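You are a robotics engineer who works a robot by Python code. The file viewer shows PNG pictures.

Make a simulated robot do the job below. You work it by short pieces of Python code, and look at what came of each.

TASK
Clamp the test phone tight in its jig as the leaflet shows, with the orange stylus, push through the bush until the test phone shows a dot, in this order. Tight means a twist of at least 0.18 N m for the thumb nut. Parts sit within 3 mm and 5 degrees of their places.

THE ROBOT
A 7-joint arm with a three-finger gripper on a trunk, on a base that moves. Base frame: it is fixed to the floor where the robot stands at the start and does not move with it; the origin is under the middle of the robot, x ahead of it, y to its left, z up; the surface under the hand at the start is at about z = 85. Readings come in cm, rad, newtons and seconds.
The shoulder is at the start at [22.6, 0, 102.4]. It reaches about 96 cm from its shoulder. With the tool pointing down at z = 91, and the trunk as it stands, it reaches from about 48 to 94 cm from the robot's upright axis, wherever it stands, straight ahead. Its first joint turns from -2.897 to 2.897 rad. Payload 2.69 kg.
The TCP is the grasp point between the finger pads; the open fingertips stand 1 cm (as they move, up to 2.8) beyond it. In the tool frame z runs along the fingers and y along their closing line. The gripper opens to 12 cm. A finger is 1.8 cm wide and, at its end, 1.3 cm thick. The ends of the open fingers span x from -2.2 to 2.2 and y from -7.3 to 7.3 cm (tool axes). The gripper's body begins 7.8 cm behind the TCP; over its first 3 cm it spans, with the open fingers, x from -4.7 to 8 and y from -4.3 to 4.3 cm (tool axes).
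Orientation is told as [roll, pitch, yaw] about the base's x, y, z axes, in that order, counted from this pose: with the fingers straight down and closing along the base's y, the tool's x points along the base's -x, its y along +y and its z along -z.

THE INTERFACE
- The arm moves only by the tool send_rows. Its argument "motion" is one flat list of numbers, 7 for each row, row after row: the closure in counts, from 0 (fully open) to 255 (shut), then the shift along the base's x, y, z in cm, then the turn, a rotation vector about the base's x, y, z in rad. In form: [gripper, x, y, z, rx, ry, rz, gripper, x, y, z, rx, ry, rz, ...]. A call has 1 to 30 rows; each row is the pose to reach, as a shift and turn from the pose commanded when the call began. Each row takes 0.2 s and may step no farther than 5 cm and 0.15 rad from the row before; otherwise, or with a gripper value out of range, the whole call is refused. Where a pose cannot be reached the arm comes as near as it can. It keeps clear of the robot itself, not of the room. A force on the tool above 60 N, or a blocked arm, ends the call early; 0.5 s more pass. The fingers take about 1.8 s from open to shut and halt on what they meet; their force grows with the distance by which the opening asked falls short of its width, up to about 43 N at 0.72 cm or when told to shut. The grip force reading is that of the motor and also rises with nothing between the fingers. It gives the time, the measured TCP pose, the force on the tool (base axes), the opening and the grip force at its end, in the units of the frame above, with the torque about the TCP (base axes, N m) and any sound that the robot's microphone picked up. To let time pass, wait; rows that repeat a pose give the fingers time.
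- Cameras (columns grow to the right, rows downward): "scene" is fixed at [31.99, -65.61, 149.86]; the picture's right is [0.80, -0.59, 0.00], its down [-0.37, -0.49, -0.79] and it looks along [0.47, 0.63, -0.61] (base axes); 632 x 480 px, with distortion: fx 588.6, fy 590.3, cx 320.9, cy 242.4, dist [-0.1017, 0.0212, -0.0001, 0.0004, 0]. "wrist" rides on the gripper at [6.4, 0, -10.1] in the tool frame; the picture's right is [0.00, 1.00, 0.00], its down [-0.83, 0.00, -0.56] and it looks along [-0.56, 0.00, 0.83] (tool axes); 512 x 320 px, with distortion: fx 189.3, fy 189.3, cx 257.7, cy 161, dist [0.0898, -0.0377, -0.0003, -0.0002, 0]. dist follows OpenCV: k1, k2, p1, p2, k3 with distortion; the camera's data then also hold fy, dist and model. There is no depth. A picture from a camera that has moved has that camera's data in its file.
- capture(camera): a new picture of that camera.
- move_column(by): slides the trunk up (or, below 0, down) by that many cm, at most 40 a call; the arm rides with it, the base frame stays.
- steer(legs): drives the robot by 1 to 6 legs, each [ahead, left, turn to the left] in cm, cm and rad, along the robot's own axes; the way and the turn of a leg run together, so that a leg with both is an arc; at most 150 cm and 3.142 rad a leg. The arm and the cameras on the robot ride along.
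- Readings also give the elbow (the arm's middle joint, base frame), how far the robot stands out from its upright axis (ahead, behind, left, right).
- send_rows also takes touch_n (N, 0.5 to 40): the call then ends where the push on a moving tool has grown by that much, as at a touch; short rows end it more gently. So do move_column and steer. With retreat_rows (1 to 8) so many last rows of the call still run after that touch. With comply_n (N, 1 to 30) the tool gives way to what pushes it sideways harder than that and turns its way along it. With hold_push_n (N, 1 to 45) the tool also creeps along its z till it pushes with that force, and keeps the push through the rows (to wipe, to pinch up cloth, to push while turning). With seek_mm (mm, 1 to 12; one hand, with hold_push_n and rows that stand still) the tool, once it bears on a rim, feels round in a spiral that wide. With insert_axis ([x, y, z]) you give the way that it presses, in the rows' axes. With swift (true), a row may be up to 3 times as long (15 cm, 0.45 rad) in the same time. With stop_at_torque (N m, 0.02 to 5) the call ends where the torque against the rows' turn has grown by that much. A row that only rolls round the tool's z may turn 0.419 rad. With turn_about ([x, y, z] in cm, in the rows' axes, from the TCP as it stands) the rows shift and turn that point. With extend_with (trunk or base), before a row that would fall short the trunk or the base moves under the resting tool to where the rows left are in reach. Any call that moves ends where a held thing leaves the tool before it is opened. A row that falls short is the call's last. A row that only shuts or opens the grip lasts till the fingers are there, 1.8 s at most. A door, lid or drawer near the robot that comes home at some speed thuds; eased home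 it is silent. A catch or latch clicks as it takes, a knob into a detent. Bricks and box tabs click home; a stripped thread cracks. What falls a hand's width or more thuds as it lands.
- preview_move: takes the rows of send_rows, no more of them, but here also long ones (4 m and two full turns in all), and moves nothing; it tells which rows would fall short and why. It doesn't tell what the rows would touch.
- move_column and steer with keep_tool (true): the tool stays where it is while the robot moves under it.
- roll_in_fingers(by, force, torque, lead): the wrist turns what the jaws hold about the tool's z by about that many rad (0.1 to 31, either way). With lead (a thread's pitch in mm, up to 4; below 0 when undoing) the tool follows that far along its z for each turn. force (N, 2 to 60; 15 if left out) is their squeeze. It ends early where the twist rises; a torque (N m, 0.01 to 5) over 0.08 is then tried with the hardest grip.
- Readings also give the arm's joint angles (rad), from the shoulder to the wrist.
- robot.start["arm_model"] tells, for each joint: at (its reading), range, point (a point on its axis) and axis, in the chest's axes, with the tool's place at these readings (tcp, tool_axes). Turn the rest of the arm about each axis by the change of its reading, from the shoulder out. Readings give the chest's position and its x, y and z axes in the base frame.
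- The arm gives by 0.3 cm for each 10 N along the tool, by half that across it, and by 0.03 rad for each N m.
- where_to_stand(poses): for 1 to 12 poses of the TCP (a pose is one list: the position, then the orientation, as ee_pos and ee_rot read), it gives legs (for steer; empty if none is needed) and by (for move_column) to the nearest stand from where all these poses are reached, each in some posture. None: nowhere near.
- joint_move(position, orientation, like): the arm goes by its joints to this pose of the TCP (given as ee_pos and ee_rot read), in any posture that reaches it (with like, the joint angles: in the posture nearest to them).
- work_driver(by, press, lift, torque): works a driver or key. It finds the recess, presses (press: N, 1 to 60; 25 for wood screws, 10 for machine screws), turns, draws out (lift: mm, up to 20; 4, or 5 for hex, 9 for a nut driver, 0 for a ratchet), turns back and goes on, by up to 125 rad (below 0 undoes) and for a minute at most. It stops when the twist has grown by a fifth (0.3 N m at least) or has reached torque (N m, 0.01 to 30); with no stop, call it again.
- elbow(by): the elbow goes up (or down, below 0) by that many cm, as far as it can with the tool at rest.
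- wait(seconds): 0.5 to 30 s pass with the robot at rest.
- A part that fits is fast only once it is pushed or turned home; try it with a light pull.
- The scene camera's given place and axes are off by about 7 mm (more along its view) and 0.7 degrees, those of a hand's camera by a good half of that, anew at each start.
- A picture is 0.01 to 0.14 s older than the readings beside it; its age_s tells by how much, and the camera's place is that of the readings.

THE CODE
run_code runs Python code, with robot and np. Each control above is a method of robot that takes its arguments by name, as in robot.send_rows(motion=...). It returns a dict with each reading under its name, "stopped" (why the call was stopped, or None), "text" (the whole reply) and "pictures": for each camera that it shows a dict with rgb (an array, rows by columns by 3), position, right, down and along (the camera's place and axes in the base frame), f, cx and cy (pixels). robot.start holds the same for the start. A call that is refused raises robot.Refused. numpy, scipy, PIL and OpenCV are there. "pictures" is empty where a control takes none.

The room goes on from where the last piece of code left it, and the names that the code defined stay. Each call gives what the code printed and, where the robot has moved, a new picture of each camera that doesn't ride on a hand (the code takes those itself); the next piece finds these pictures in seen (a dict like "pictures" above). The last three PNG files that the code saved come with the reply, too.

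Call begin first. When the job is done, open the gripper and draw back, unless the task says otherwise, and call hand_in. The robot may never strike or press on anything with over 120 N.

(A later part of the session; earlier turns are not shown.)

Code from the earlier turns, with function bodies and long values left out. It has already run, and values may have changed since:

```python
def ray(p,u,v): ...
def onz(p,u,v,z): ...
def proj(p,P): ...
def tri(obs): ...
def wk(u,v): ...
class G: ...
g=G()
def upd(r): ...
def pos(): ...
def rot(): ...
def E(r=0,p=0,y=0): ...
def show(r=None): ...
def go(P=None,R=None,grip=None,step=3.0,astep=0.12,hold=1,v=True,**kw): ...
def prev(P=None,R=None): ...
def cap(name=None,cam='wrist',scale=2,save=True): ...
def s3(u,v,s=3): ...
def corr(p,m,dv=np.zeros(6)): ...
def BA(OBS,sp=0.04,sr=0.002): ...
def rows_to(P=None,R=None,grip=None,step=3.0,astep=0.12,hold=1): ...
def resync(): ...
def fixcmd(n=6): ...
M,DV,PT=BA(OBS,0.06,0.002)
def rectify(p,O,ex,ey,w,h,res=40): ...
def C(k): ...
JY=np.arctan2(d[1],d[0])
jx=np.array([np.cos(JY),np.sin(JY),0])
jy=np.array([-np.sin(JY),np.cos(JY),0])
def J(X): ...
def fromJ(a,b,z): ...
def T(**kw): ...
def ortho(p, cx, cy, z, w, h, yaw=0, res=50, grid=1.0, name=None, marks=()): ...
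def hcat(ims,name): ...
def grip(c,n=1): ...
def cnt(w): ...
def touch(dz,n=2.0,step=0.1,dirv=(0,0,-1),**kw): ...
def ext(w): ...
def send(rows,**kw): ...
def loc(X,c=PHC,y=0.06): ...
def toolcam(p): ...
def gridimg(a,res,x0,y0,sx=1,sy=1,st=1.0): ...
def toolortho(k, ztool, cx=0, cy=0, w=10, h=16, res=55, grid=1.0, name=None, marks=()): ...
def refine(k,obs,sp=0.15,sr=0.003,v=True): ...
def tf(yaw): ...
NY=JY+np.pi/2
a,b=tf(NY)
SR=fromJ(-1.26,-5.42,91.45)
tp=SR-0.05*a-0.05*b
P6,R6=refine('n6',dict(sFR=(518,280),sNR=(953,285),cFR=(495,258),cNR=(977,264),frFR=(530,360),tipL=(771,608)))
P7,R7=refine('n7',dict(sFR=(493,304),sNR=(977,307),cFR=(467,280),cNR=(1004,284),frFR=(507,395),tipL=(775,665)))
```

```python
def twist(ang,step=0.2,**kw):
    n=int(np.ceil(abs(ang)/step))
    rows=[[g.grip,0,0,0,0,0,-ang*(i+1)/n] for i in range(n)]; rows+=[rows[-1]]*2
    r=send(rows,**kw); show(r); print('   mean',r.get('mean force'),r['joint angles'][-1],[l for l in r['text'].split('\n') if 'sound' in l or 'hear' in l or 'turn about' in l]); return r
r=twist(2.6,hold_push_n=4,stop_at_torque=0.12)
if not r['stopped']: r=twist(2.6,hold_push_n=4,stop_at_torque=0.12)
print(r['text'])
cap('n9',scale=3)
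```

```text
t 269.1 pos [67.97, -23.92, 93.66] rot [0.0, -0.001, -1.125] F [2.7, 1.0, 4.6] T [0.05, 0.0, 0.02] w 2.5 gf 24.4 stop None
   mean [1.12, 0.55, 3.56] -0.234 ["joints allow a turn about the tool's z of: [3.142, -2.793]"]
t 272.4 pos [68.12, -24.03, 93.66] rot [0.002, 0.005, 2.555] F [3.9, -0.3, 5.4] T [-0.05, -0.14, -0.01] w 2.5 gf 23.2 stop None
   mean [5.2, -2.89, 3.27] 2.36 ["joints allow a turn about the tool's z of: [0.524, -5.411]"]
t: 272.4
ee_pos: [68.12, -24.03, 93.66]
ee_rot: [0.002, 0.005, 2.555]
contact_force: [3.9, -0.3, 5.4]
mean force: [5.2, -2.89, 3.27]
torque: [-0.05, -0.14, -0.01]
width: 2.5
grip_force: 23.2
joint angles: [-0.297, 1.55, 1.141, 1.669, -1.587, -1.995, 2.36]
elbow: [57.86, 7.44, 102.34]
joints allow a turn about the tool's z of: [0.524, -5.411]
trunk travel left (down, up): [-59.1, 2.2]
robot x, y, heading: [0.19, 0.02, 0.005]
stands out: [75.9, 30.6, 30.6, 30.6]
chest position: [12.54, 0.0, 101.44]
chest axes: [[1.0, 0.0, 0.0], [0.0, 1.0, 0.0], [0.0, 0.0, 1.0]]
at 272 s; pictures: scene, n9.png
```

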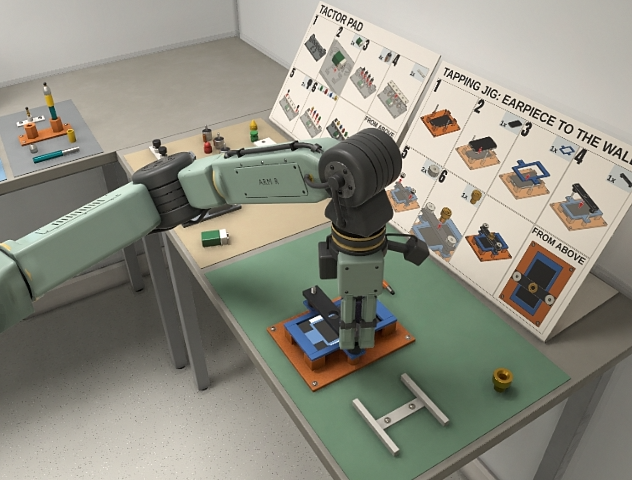

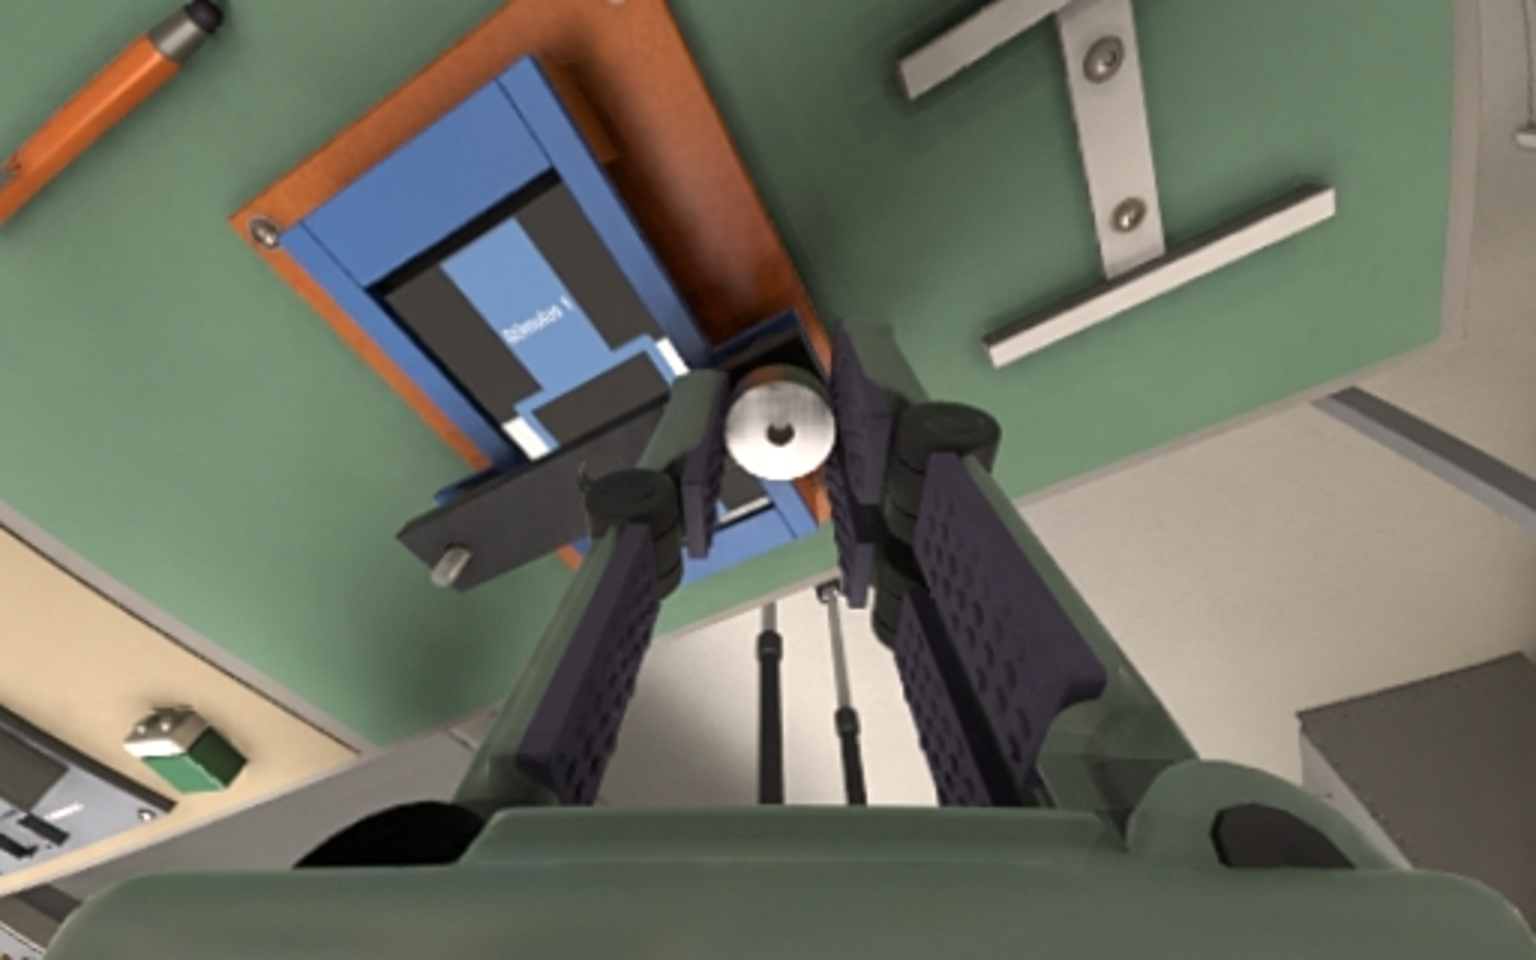

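```python
go(g.cP+[0.05,-0.03,0.08],None,hold=3); print(g.last.get('mean force'))
grip(cnt(3.8),2)
go(g.cP+[0,0,3],None,step=1,hold=0)
twist(-2.4,0.3); twist(-1.25,0.3)
go([SR[0],SR[1],96.7],E(y=JY),hold=2)
print(g.last['joint angles'],g.last['elbow'])
cap('n10',scale=3)
```

```text
t 273.3 pos [68.13, -24.04, 93.65] rot [0.001, 0.002, 2.556] F [0.4, -0.4, 2.9] T [-0.04, -0.02, -0.03] w 2.5 gf 22.8 stop None
[0.92, -0.67, 3.36]
t 275.4 pos [67.97, -24.01, 96.4] rot [0.0, 0.0, 2.565] F [0.9, -0.4, -0.7] T [-0.01, 0.01, 0.01] w 3.8 gf 0.1 stop None
t 277.6 pos [67.97, -23.93, 96.48] rot [0.004, 0.003, -1.324] F [-0.1, -0.3, -0.2] T [0.0, 0.02, -0.03] w 3.8 gf 0.1 stop None
   mean [-0.09, 0.21, 0.14] 0.04 ["joints allow a turn about the tool's z of: [2.967, -3.142]"]
t 279.1 pos [67.97, -23.93, 96.48] rot [0.003, -0.001, -0.072] F [-0.2, 0.1, 0.4] T [0.0, 0.03, 0.0] w 3.8 gf 0.0 stop None
   mean [-0.3, 0.05, -0.01] -1.208 ["joints allow a turn about the tool's z of: [4.189, -1.745]"]
t 279.8 pos [67.76, -23.99, 96.45] rot [-0.001, -0.008, -0.081] F [0.5, -0.3, -0.7] T [-0.02, 0.02, 0.02] w 3.8 gf 0.1 stop None
[-0.396, 1.962, 1.45, 1.644, -1.963, -1.649, -1.206] [54.4, 9.6, 115.67]
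at 280 s; pictures: scene, n10.png
```

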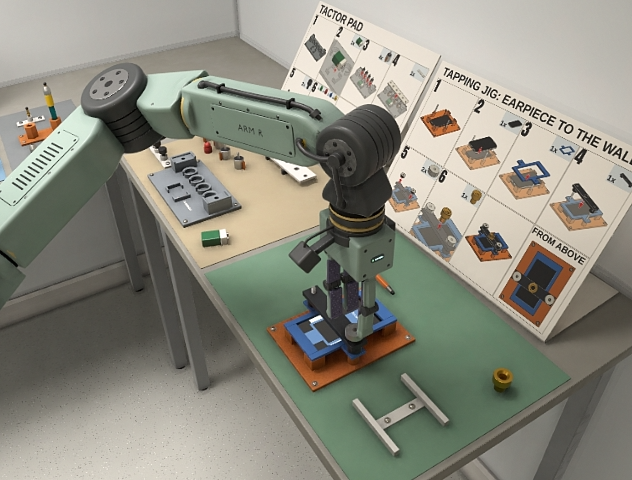

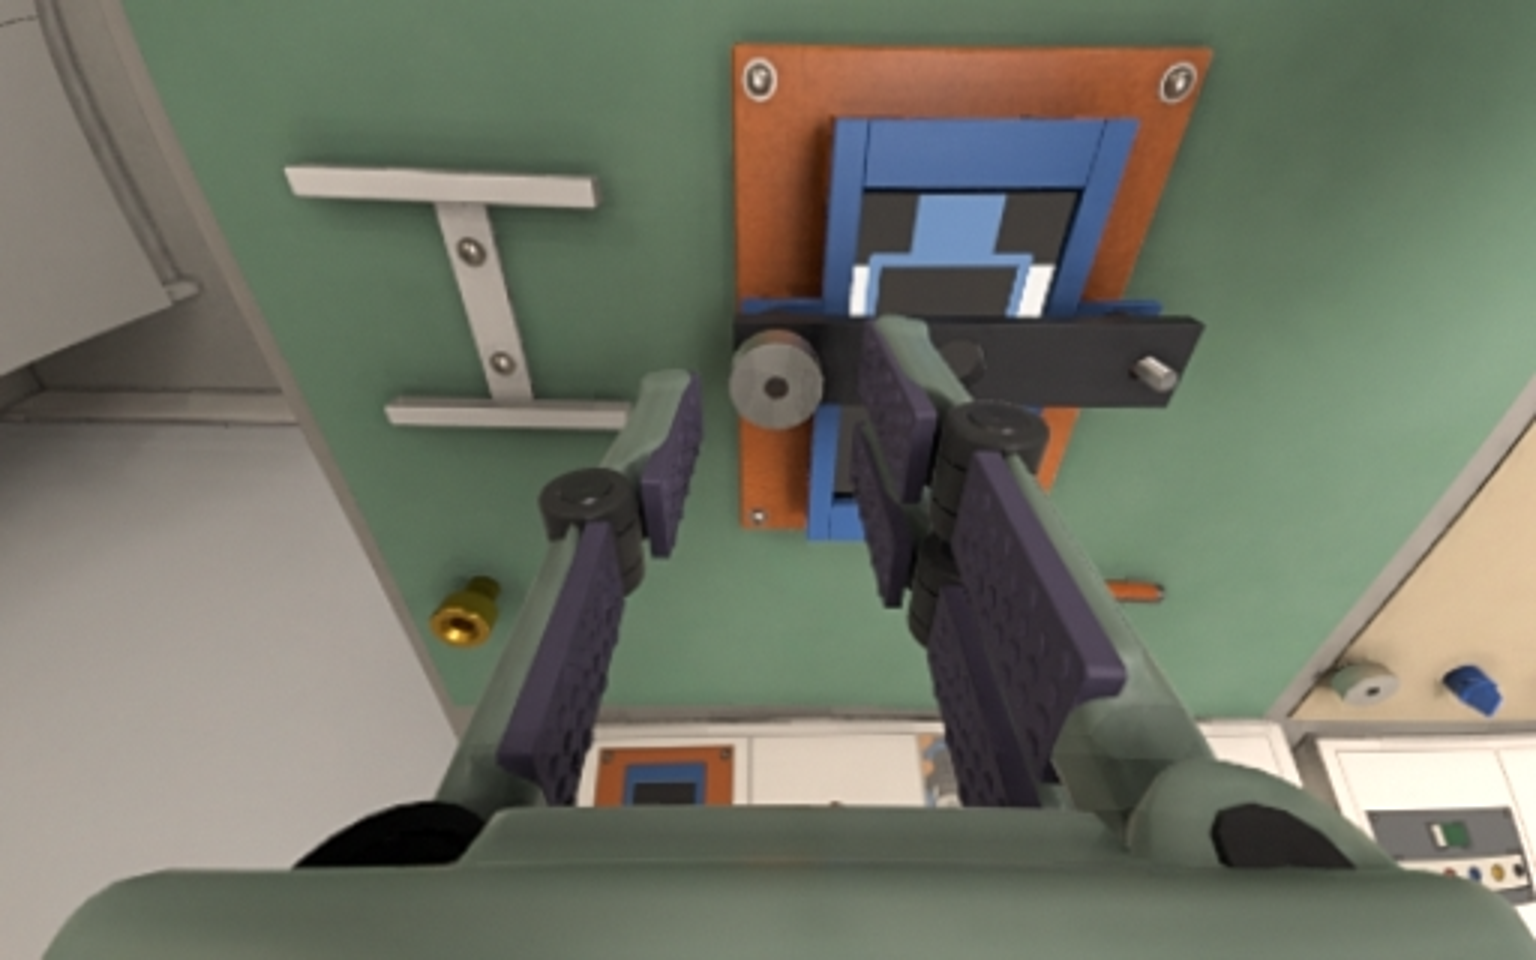

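```python
print(np.array(g.err)); fixcmd(4)
SR=fromJ(-1.27,-5.39,91.5); SL=fromJ(-1.27,5.39,91.5)
go([SR[0],SR[1],95.0],E(y=JY),hold=1,step=0.5)
r=go([SR[0],SR[1],93.8],E(y=JY),hold=2,step=0.3,touch_n=3.5)
cap('n11',save=False)
toolortho('n11',pos()[2]-92.13,w=5,h=5,res=100,grid=0.5,name='o1.png')
grip(cnt(3.0),2)
r=grip(cnt(2.25),3); show(r); print(r.get('mean force'))
```

```text
[[-0.04   0.02  -0.09   0.002  0.002  0.001]
 [-0.11   0.03  -0.12   0.004  0.003  0.01 ]
 [-0.2    0.05  -0.34   0.004  0.003  0.01 ]
 [-0.2    0.13  -0.26  -0.001 -0.002  0.004]
 [-0.2    0.13  -0.26   0.001 -0.006  0.006]
 [-0.204  0.01  -0.25  -0.002 -0.008  0.012]]
cmd shifted [-0.201  0.08  -0.277  0.    -0.003  0.008]
t 280.8 pos [67.89, -23.88, 95.1] rot [0.0, -0.005, -0.093] F [-0.5, -0.2, -0.5] T [-0.06, 0.01, 0.0] w 3.8 gf 0.0 stop None
t 282.3 pos [67.97, -23.87, 93.97] rot [0.0, -0.005, -0.093] F [0.1, -0.2, -0.1] T [0.02, -0.01, -0.01] w 3.8 gf 0.0 stop None
t 284.1 pos [67.93, -23.95, 94.0] rot [-0.004, -0.007, -0.09] F [-1.2, -3.0, -0.5] T [-0.03, 0.02, 0.0] w 2.47 gf 11.6 stop None
[-0.45, -1.42, 0.26]
at 284 s; pictures: scene, o1.png
```

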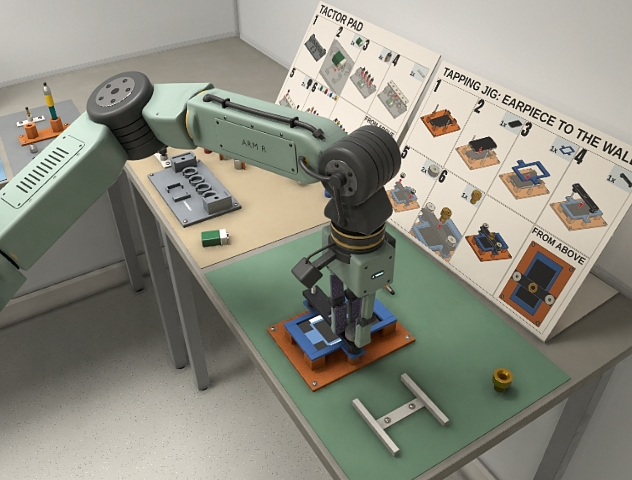

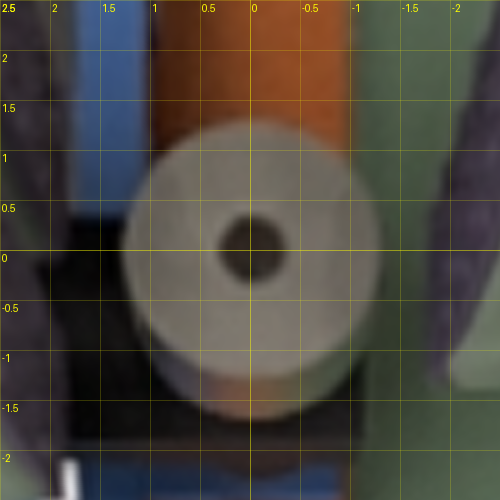

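```python
grip(cnt(3.2),2)
go(g.cP+[0,-0.05,-0.22],E(y=JY,p=0.004),hold=2,step=0.2)
r=upd(robot.roll_in_fingers(by=25,force=15,lead=1.0)); resync(); g.err=[]
print(r['text'])
cap('n12',scale=3)
```

```text
t 285.8 pos [67.93, -24.04, 93.64] rot [0.002, 0.0, -0.09] F [0.5, 0.3, 0.1] T [-0.01, 0.02, 0.05] w 3.23 gf 0.0 stop None
t: 344.5
ee_pos: [68.01, -24.03, 93.44]
ee_rot: [-0.012, -0.007, 2.345]
contact_force: [-0.5, 0.4, -0.4]
mean force: [0.16, -0.01, -0.16]
torque: [0.0, -0.02, 0.0]
width: 3.77
grip_force: 0.1
joint angles: [-0.284, 1.531, 1.141, 1.669, -1.564, -2.016, 2.566]
elbow: [58.25, 7.04, 101.82]
trunk travel left (down, up): [-59.2, 2.1]
robot x, y, heading: [0.19, 0.02, 0.005]
stands out: [74.9, 30.6, 30.6, 31.2]
chest position: [12.64, -0.06, 101.78]
chest axes: [[1.0, 0.0, 0.0], [0.0, 1.0, 0.0], [0.0, 0.0, 1.0]]
fingers rolled: 19.548
strokes: 7
at 345 s; pictures: scene, n12.png
```

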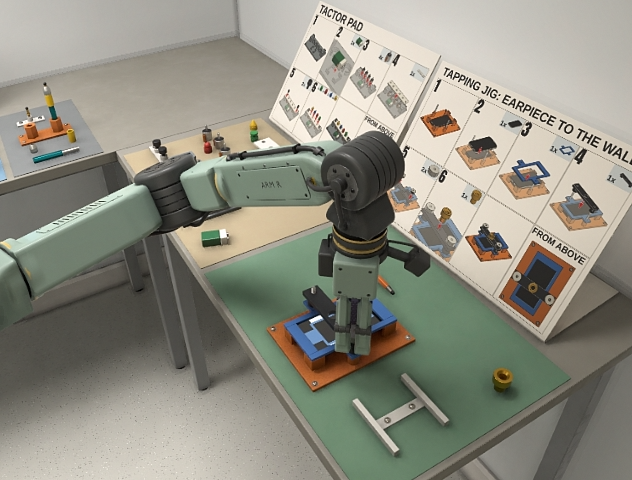

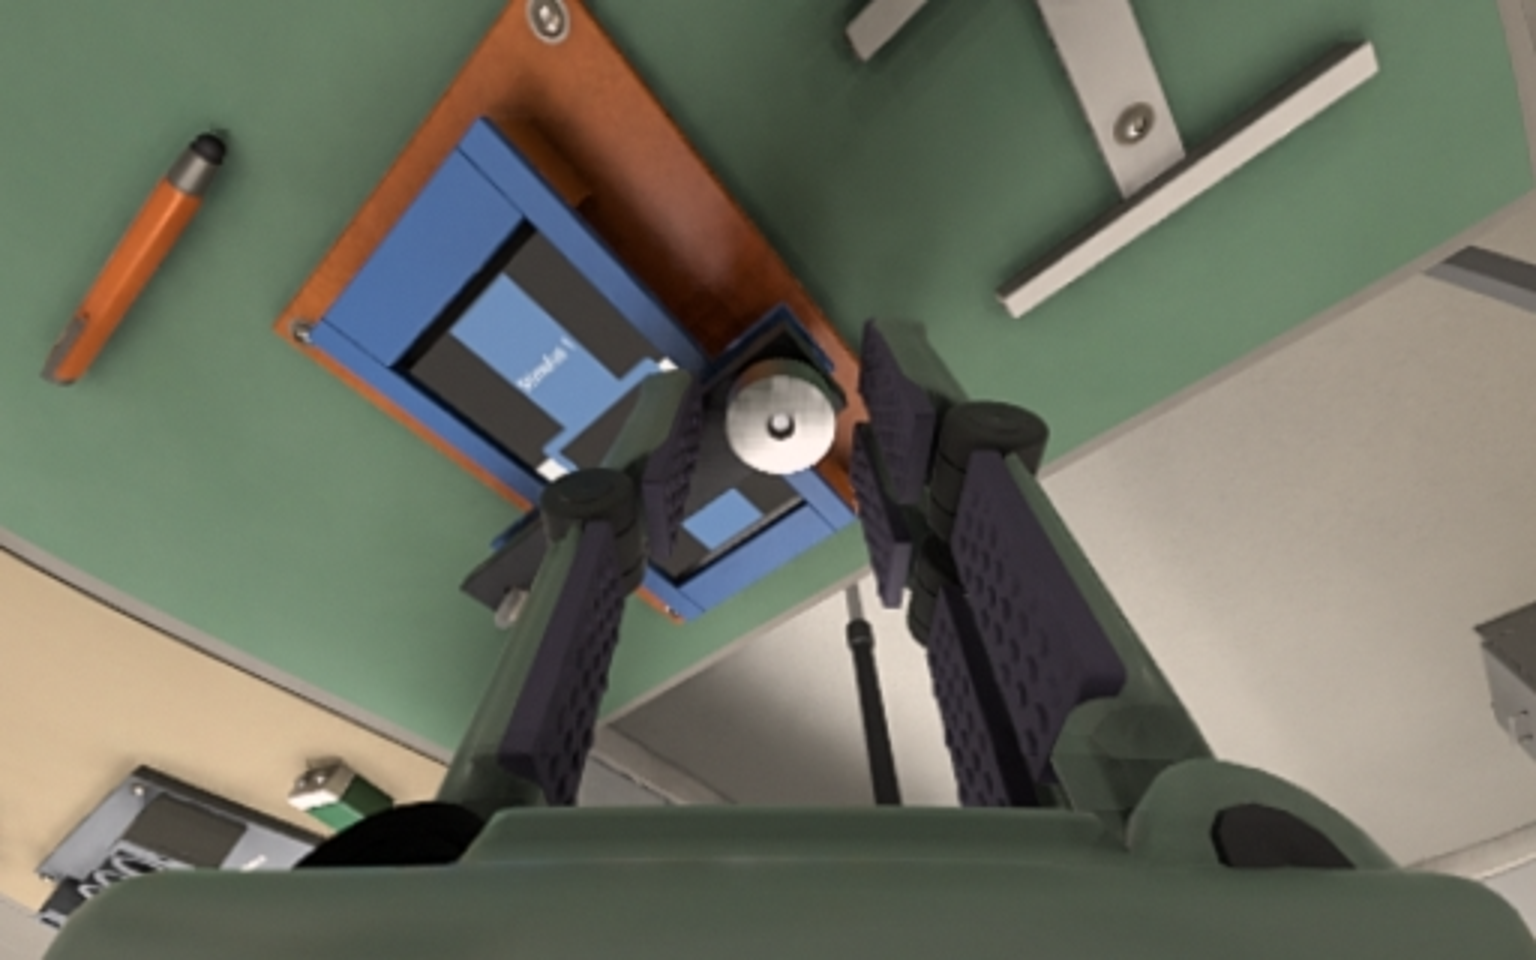

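```python
g.grip=cnt(3.8)
go(g.cP+[0,0,3.5],None,step=1,hold=0)
twist(-2.4,0.3); twist(-1.4,0.3)
go([70,-18,99],E(y=0),hold=1)
N2=PT['nut2']; print(N2)
go([86,5,97],E(y=0),hold=1)
print(np.array(g.err)); fixcmd(4)
prev([N2[0],N2[1],88.2],E(y=0))
go([N2[0]-0.3,N2[1],92.0],E(y=0),hold=2,step=1.5); print(g.last['joint angles'])
cap('m1',scale=3)
toolortho('m1',pos()[2]-86.62,w=12,h=12,res=60,grid=1,name='o1.png')
```

```text
t 345.8 pos [68.06, -23.95, 96.88] rot [-0.015, -0.009, 2.345] F [-0.6, 0.0, -0.3] T [0.0, 0.02, 0.0] w 3.77 gf 0.1 stop None
t 347.9 pos [68.01, -23.98, 96.84] rot [-0.008, -0.002, -1.54] F [0.0, 0.3, 0.1] T [-0.01, 0.01, 0.01] w 3.77 gf 0.1 stop None
   mean [0.05, -0.27, 0.05] 0.26 ["joints allow a turn about the tool's z of: [2.793, -3.316]"]
t 349.6 pos [67.97, -24.07, 96.94] rot [-0.007, -0.005, -0.137] F [-0.2, 0.2, -0.7] T [0.0, 0.01, 0.0] w 3.77 gf 0.0 stop None
   mean [0.17, 0.0, -0.38] -1.145 ["joints allow a turn about the tool's z of: [4.189, -1.92]"]
t 350.9 pos [70.11, -18.0, 99.09] rot [-0.001, 0.002, 0.0] F [-1.0, 0.1, -0.6] T [0.0, -0.01, 0.03] w 3.77 gf 0.0 stop None
[90.599  6.066 86.572]
t 353.3 pos [86.24, 4.77, 97.11] rot [0.002, 0.001, -0.001] F [-0.3, 0.3, 1.1] T [-0.03, -0.02, -0.02] w 3.77 gf 0.0 stop None
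[[ 0.05   0.08  -0.06   0.004 -0.001 -0.   ]
 [ 0.     0.05  -0.1    0.005 -0.004 -0.002]
 [-0.04  -0.04   0.     0.005  0.001  0.001]
 [ 0.11   0.     0.09  -0.001  0.002  0.   ]
 [ 0.24  -0.23   0.11   0.002  0.001 -0.001]]
cmd shifted [ 0.077 -0.055  0.025  0.003  0.    -0.   ]
every row is in reach
t 354.8 pos [90.16, 6.2, 91.89] rot [0.002, 0.001, -0.001] F [-0.3, 0.0, 0.2] T [0.0, -0.02, 0.02] w 3.77 gf 0.1 stop None
[-0.489, 1.789, 1.574, 0.778, -1.726, -1.724, -0.3]
at 355 s; pictures: scene, m1.png, o1.png
```

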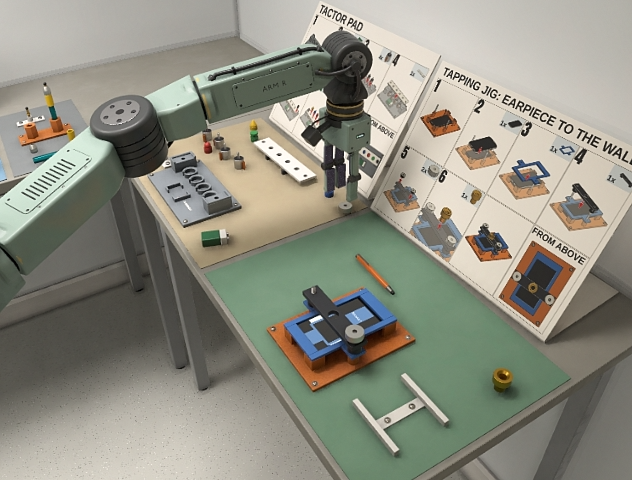

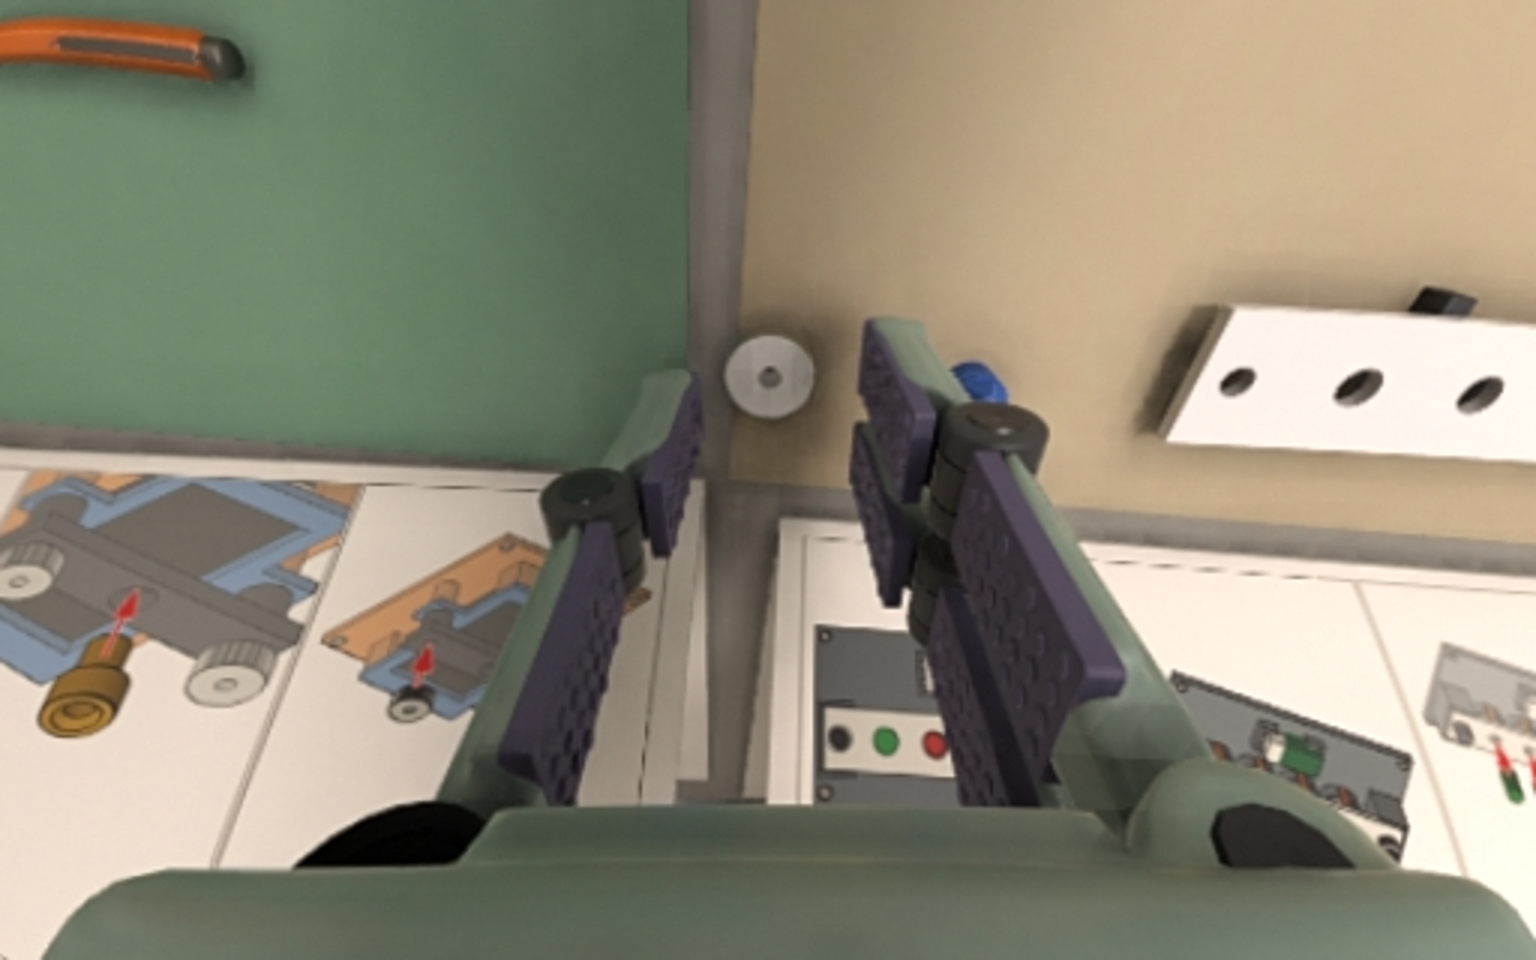

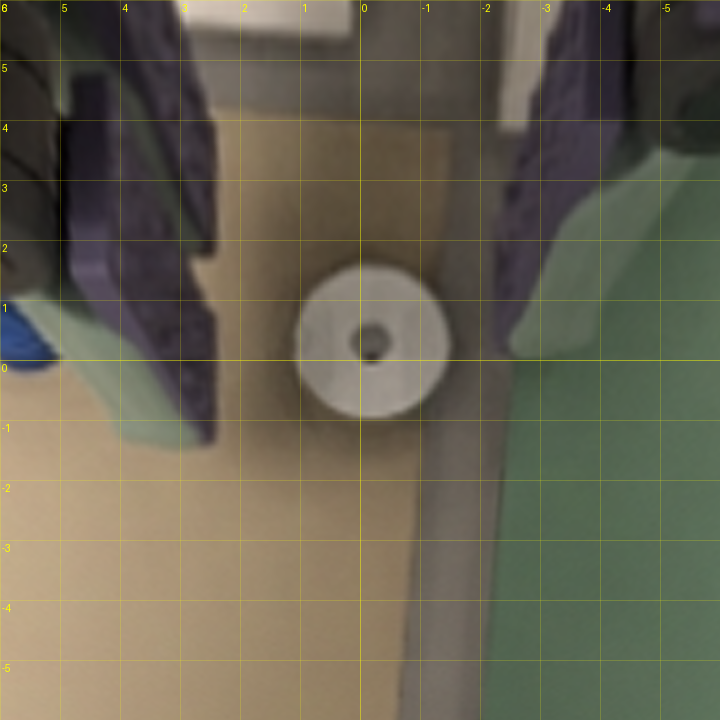

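```python
go(g.cP+[0.25,-0.21,0],None,hold=0,v=False)
r=go([g.cP[0],g.cP[1],88.25],None,step=0.4,hold=1,touch_n=3.5)
cap('m2',save=False); z3=pos()[2]
toolortho('m2',z3-86.62,w=5,h=5,res=100,grid=0.5,name='o1.png')
```

```text
t 357.9 pos [90.58, 5.94, 88.2] rot [0.004, -0.001, 0.001] F [-0.5, 0.2, 0.2] T [0.02, 0.01, 0.04] w 3.77 gf 0.0 stop None
at 358 s; pictures: scene, o1.png
```

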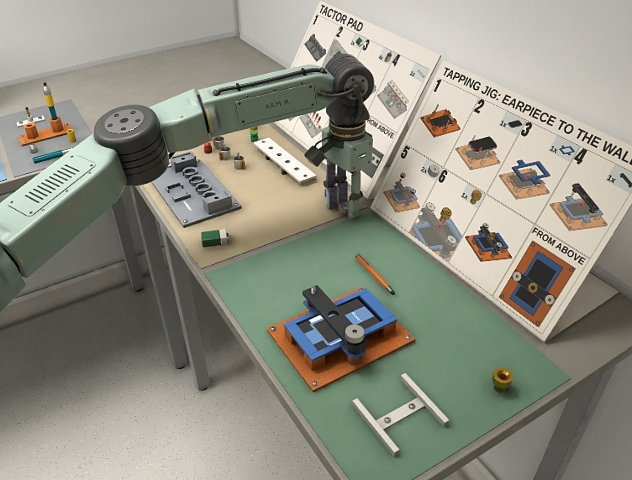

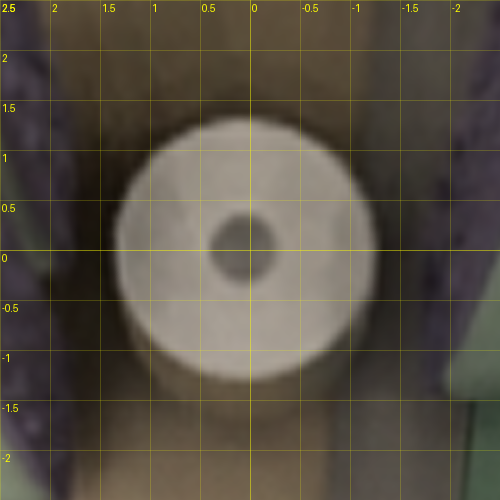

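```python
for w in (3.0,2.0):
    r=grip(cnt(w),3); show(r)
zg=pos()[2]
r=go(g.cP+[0,0,1.5],None,step=0.3,hold=1)
go(g.cP+[-2,0,7.5],None,step=2,hold=0)
NY=JY+np.pi/2; a,b=tf(NY)
tp=SL-0.03*a-0.05*b; tp[2]=97.6
go(tp,E(y=NY),step=1.5,hold=2); print(g.last['joint angles'])
cap('m3',scale=3)
tp[2]=95.0
go(tp,E(y=NY),step=0.5,hold=2)
cap('m4',scale=3)
toolortho('m4',zg-86.62,w=5,h=5,res=100,grid=0.5,name='o1.png')
```

```text
t 358.9 pos [90.59, 5.95, 88.21] rot [0.002, -0.001, 0.001] F [0.2, -0.1, 0.0] T [0.0, 0.0, -0.01] w 2.96 gf 0.2 stop None
t 360.1 pos [90.6, 5.95, 88.21] rot [0.002, -0.001, 0.001] F [0.6, -0.2, 0.1] T [0.02, 0.0, -0.04] w 2.49 gf 24.0 stop None
t 361.5 pos [90.54, 5.89, 89.9] rot [0.004, -0.001, 0.001] F [0.1, -0.5, 0.6] T [0.02, -0.03, -0.01] w 2.49 gf 23.7 stop None
t 362.7 pos [88.36, 5.93, 97.33] rot [0.002, -0.001, 0.001] F [-0.7, 0.7, -0.2] T [-0.01, 0.0, 0.03] w 2.49 gf 23.8 stop None
t 367.0 pos [68.8, -13.1, 97.57] rot [0.0, 0.0, 1.478] F [0.1, 0.7, -0.5] T [0.02, 0.02, 0.0] w 2.49 gf 23.6 stop None
[-0.67, 1.974, 1.401, 1.74, -1.998, -1.658, -2.602]
t 368.6 pos [68.96, -13.2, 94.9] rot [0.002, 0.0, 1.478] F [-0.1, 0.2, -0.3] T [-0.01, -0.04, -0.01] w 2.49 gf 23.5 stop None
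at 369 s; pictures: scene, m3.png, m4.png, o1.png
```

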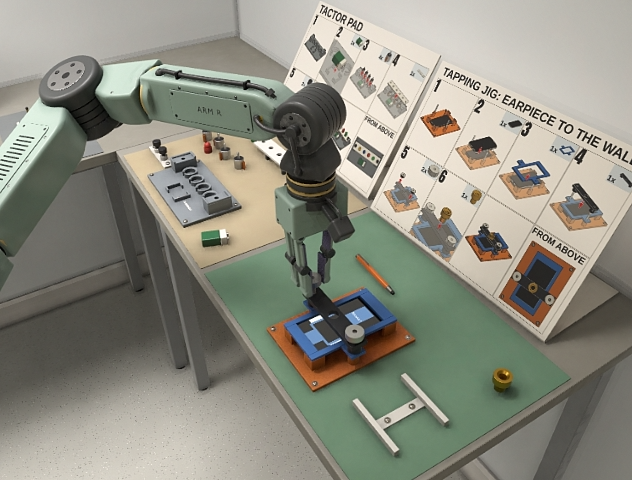

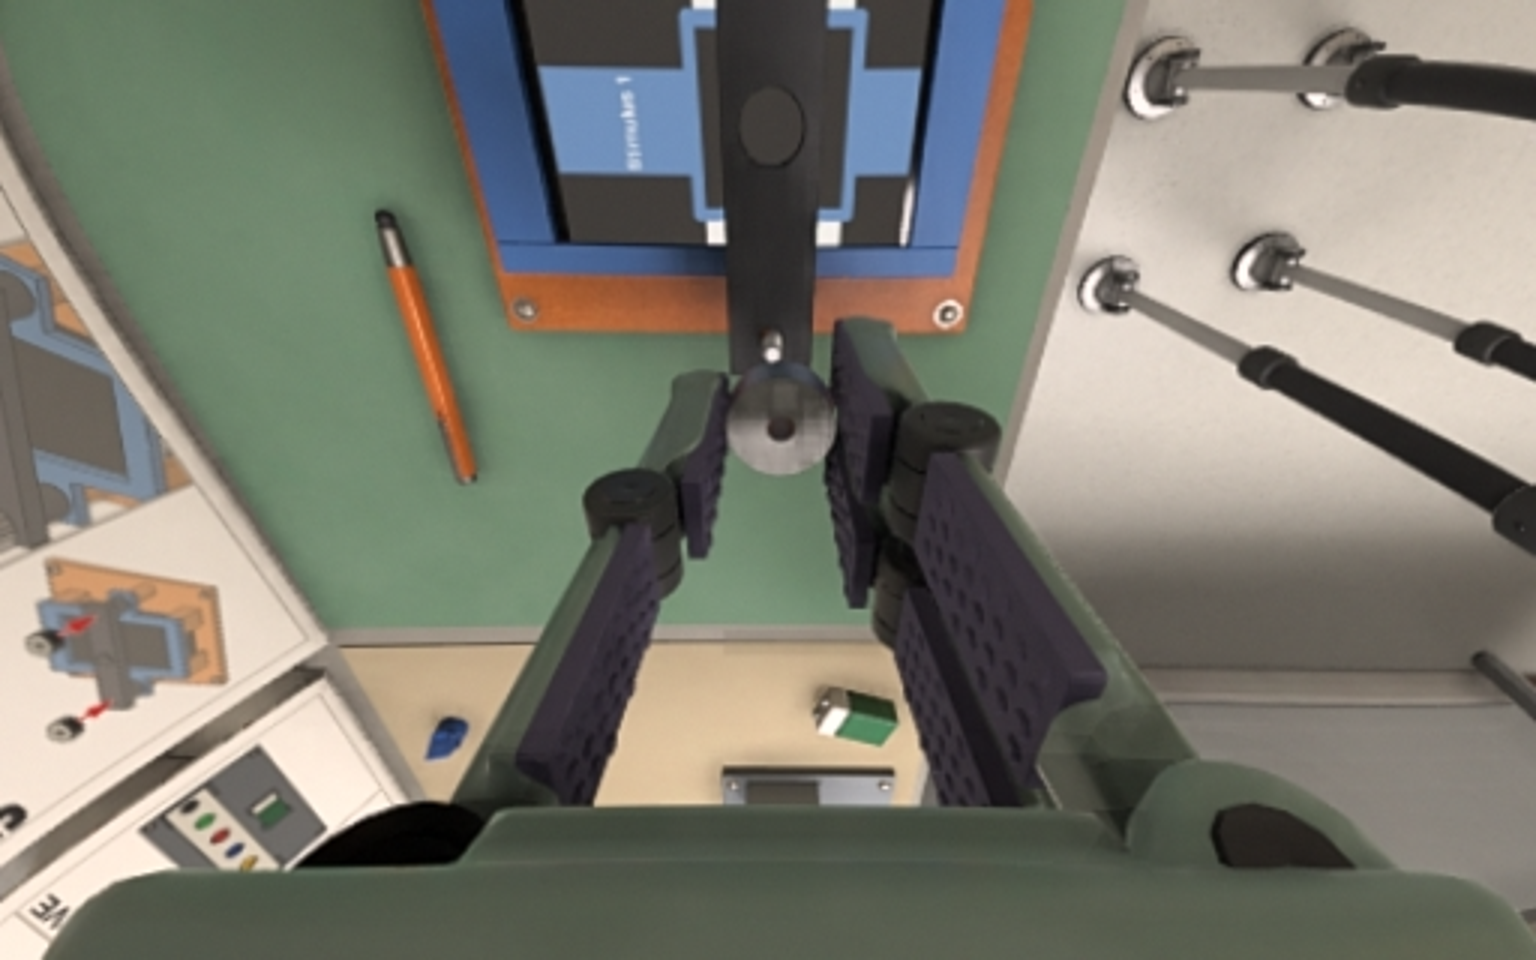

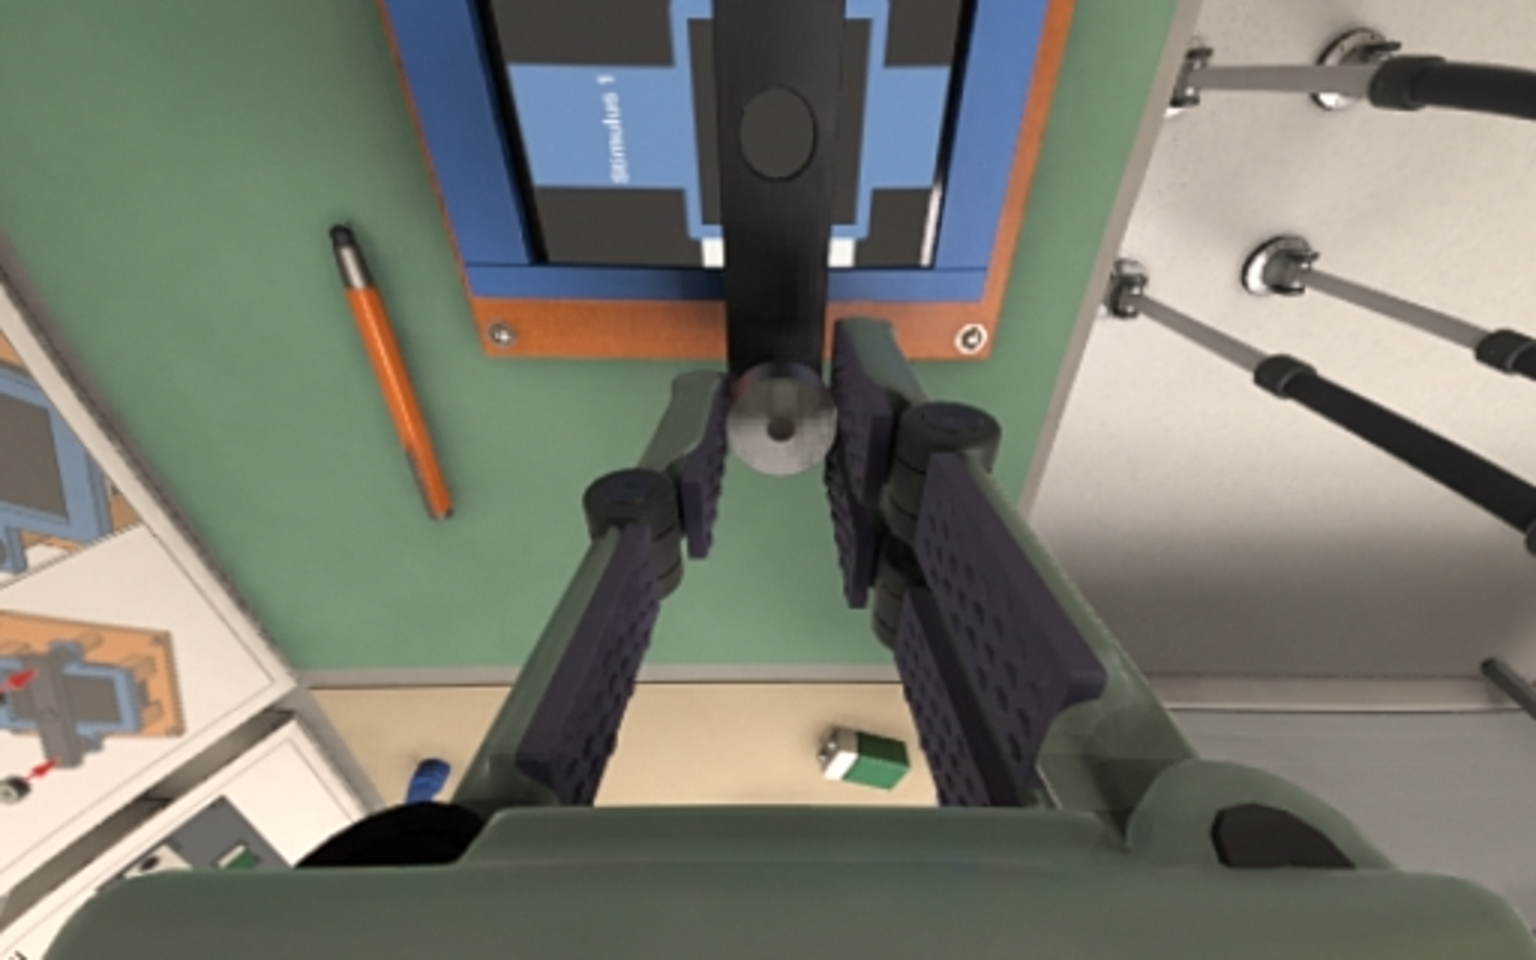

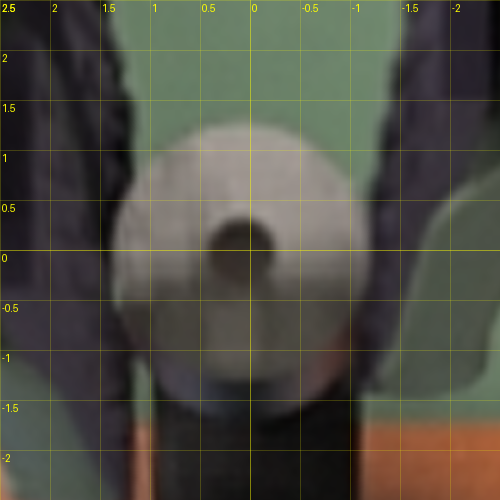

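```python
P6,R6=refine('m3',dict(sFL=(525,309),sNL=(948,314),cFL=(508,330),cNL=(966,335),frFL=(504,273),frNL=(955,278),uFR=(539,67),uFL=(556,173),uNR=(919,70),uNL=(908,175)))
print('stud',J(onz(C('m3'),*s3(772,353),91.5)))
P7,R7=refine('m4',dict(sFL=(501,333),sNL=(970,338),cFL=(484,355),cNL=(991,360),frFL=(471,297),frNL=(981,301),uFR=(509,65),uFL=(533,186),uNR=(949,67),uNL=(933,188)))
for P_,R_ in ((P6,R6),(P7,R7)): print('nut',J(P_+R_.as_matrix()@np.array([-0.02,0.09,-3.0])))
```

```text
m3 rms 0.5204959922536222 dv [ 0.07   0.03  -0.029  0.001 -0.001  0.001] TCP [ 68.844 -13.038  97.45 ] inJ [-1.397  5.576 97.45 ] rot [-0.001  0.     1.479] yaw-JY 1.5721 | cmd [ 69.001 -13.27   95.   ] diff [-0.156  0.232  2.45 ]
stud [-1.272  5.379 91.5  ]
m4 rms 0.605286478440726 dv [ 0.074  0.039 -0.077  0.001 -0.     0.002] TCP [ 68.992 -13.054  94.841] inJ [-1.248  5.574 94.841] rot [0.    0.002 1.478] yaw-JY 1.571 | cmd [ 69.001 -13.27   95.   ] diff [-0.008  0.216 -0.159]
nut [-1.484  5.555 94.449]
nut [-1.338  5.548 91.841]
at 369 s; pictures: none, as the robot has not moved
```

```python
go(g.cP+0.06*jx-0.165*jy+[0,0,0.1],None,hold=2)
cap('m5',scale=3)
```

```text
t 369.3 pos [68.96, -13.35, 95.09] rot [0.0, 0.0, 1.478] F [-0.1, -0.3, -0.8] T [0.03, -0.01, 0.02] w 2.49 gf 23.1 stop None
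at 369 s; pictures: scene, m5.png
```

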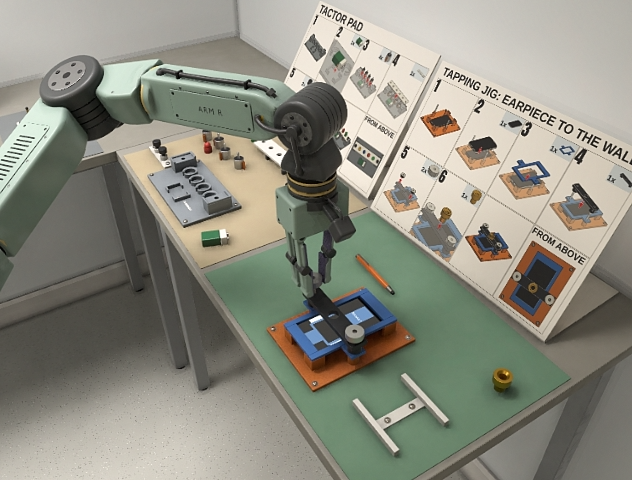

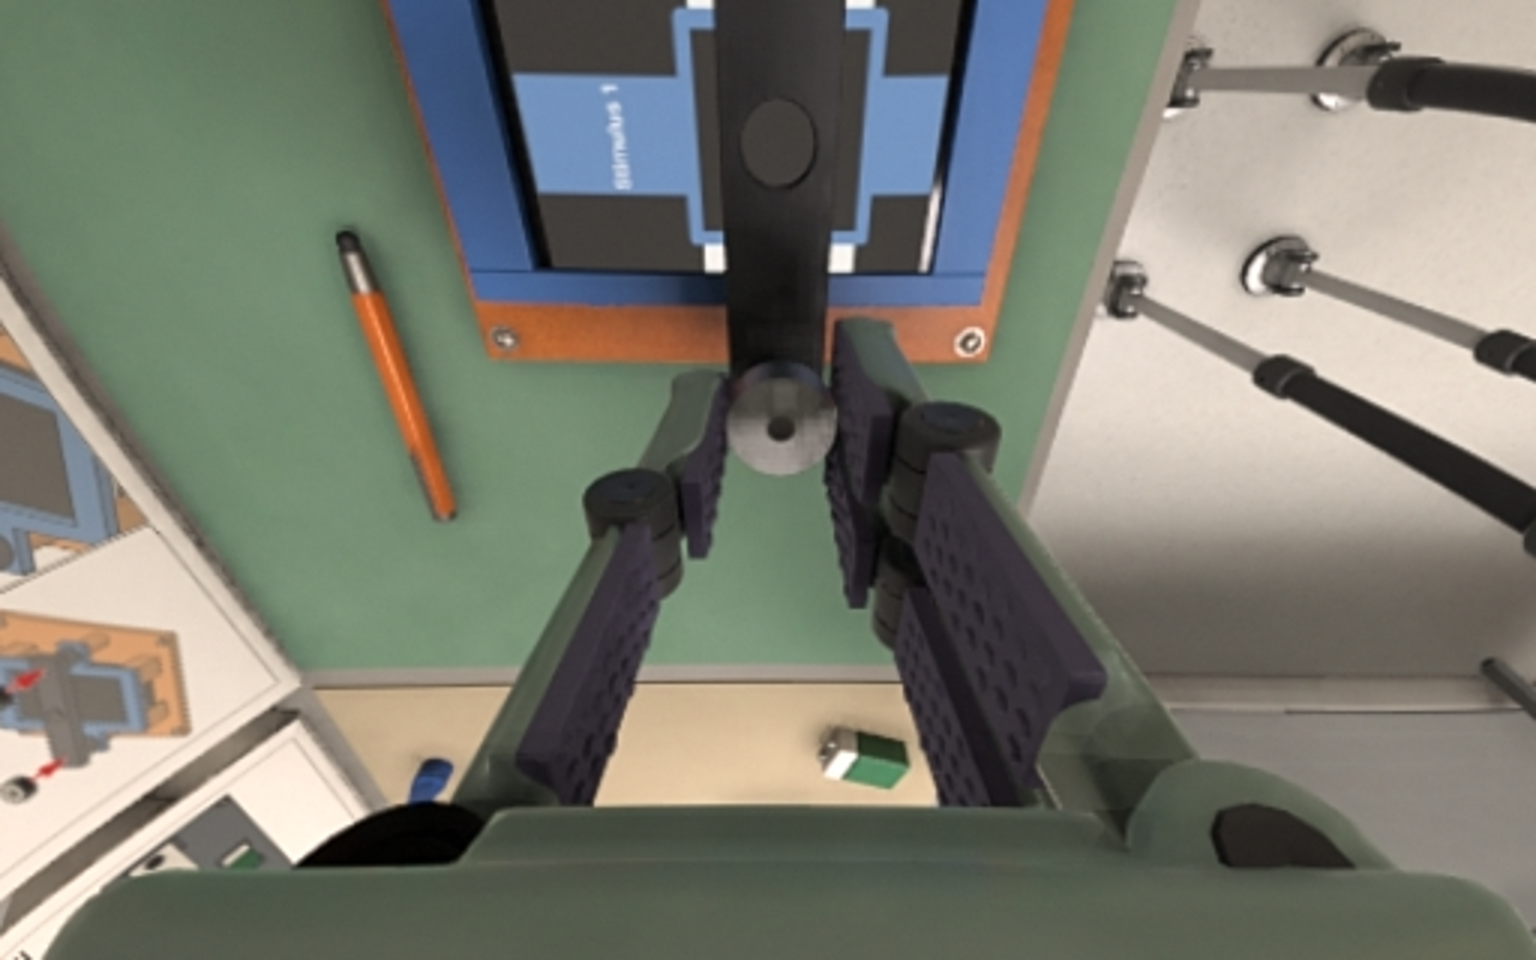

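```python
P7,R7=refine('m5',dict(sFL=(505,338),sNL=(969,342),cFL=(488,359),cNL=(990,364),frFL=(476,302),frNL=(980,306),uFR=(513,74),uFL=(537,193),uNR=(947,76),uNL=(931,195)))
nj=J(P7+R7.as_matrix()@np.array([-0.02,0.09,-3.0])); print(nj)
d=np.array([-1.275,5.385])-nj[:2]; print(d)
if np.linalg.norm(d)>0.04: go(g.cP+0.8*(d[0]*jx+d[1]*jy),None,hold=1)
r=touch(1.4,3.0,0.05); print(g.cP)
r=upd(robot.wait(seconds=0.5)); show()
cap('m6',scale=2)
```

```text
m5 rms 0.5229922952957958 dv [ 0.086 -0.001 -0.117 -0.    -0.001  0.001] TCP [ 68.993 -13.257  94.965] inJ [-1.229  5.372 94.965] rot [-0.001 -0.002  1.479] yaw-JY 1.5712 | cmd [ 69.045 -13.44   95.1  ] diff [-0.052  0.182 -0.135]
[-1.317  5.357 91.965]
[0.042 0.028]
t 369.8 pos [68.95, -13.35, 95.08] rot [0.0, 0.0, 1.478] F [-0.6, -0.8, 0.4] T [-0.01, 0.02, -0.03] w 2.49 gf 23.5 stop None
t 375.5 pos [69.1, -13.38, 93.82] rot [0.0, -0.001, 1.478] F [0.1, 3.2, -0.6] T [0.02, -0.04, 0.07] w 2.49 gf 24.3 stop stopped in row 26: the force on the tool changed by as much as was asked; the commanded pose now lies on the row's line, as far along as the tool got
[ 69.08 -13.42  93.82]
t 376.0 pos [69.1, -13.38, 93.82] rot [0.0, -0.001, 1.478] F [3.0, 3.3, 0.1] T [0.02, -0.01, -0.02] w 2.49 gf 23.9 stop None
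at 376 s; pictures: scene, m6.png
```

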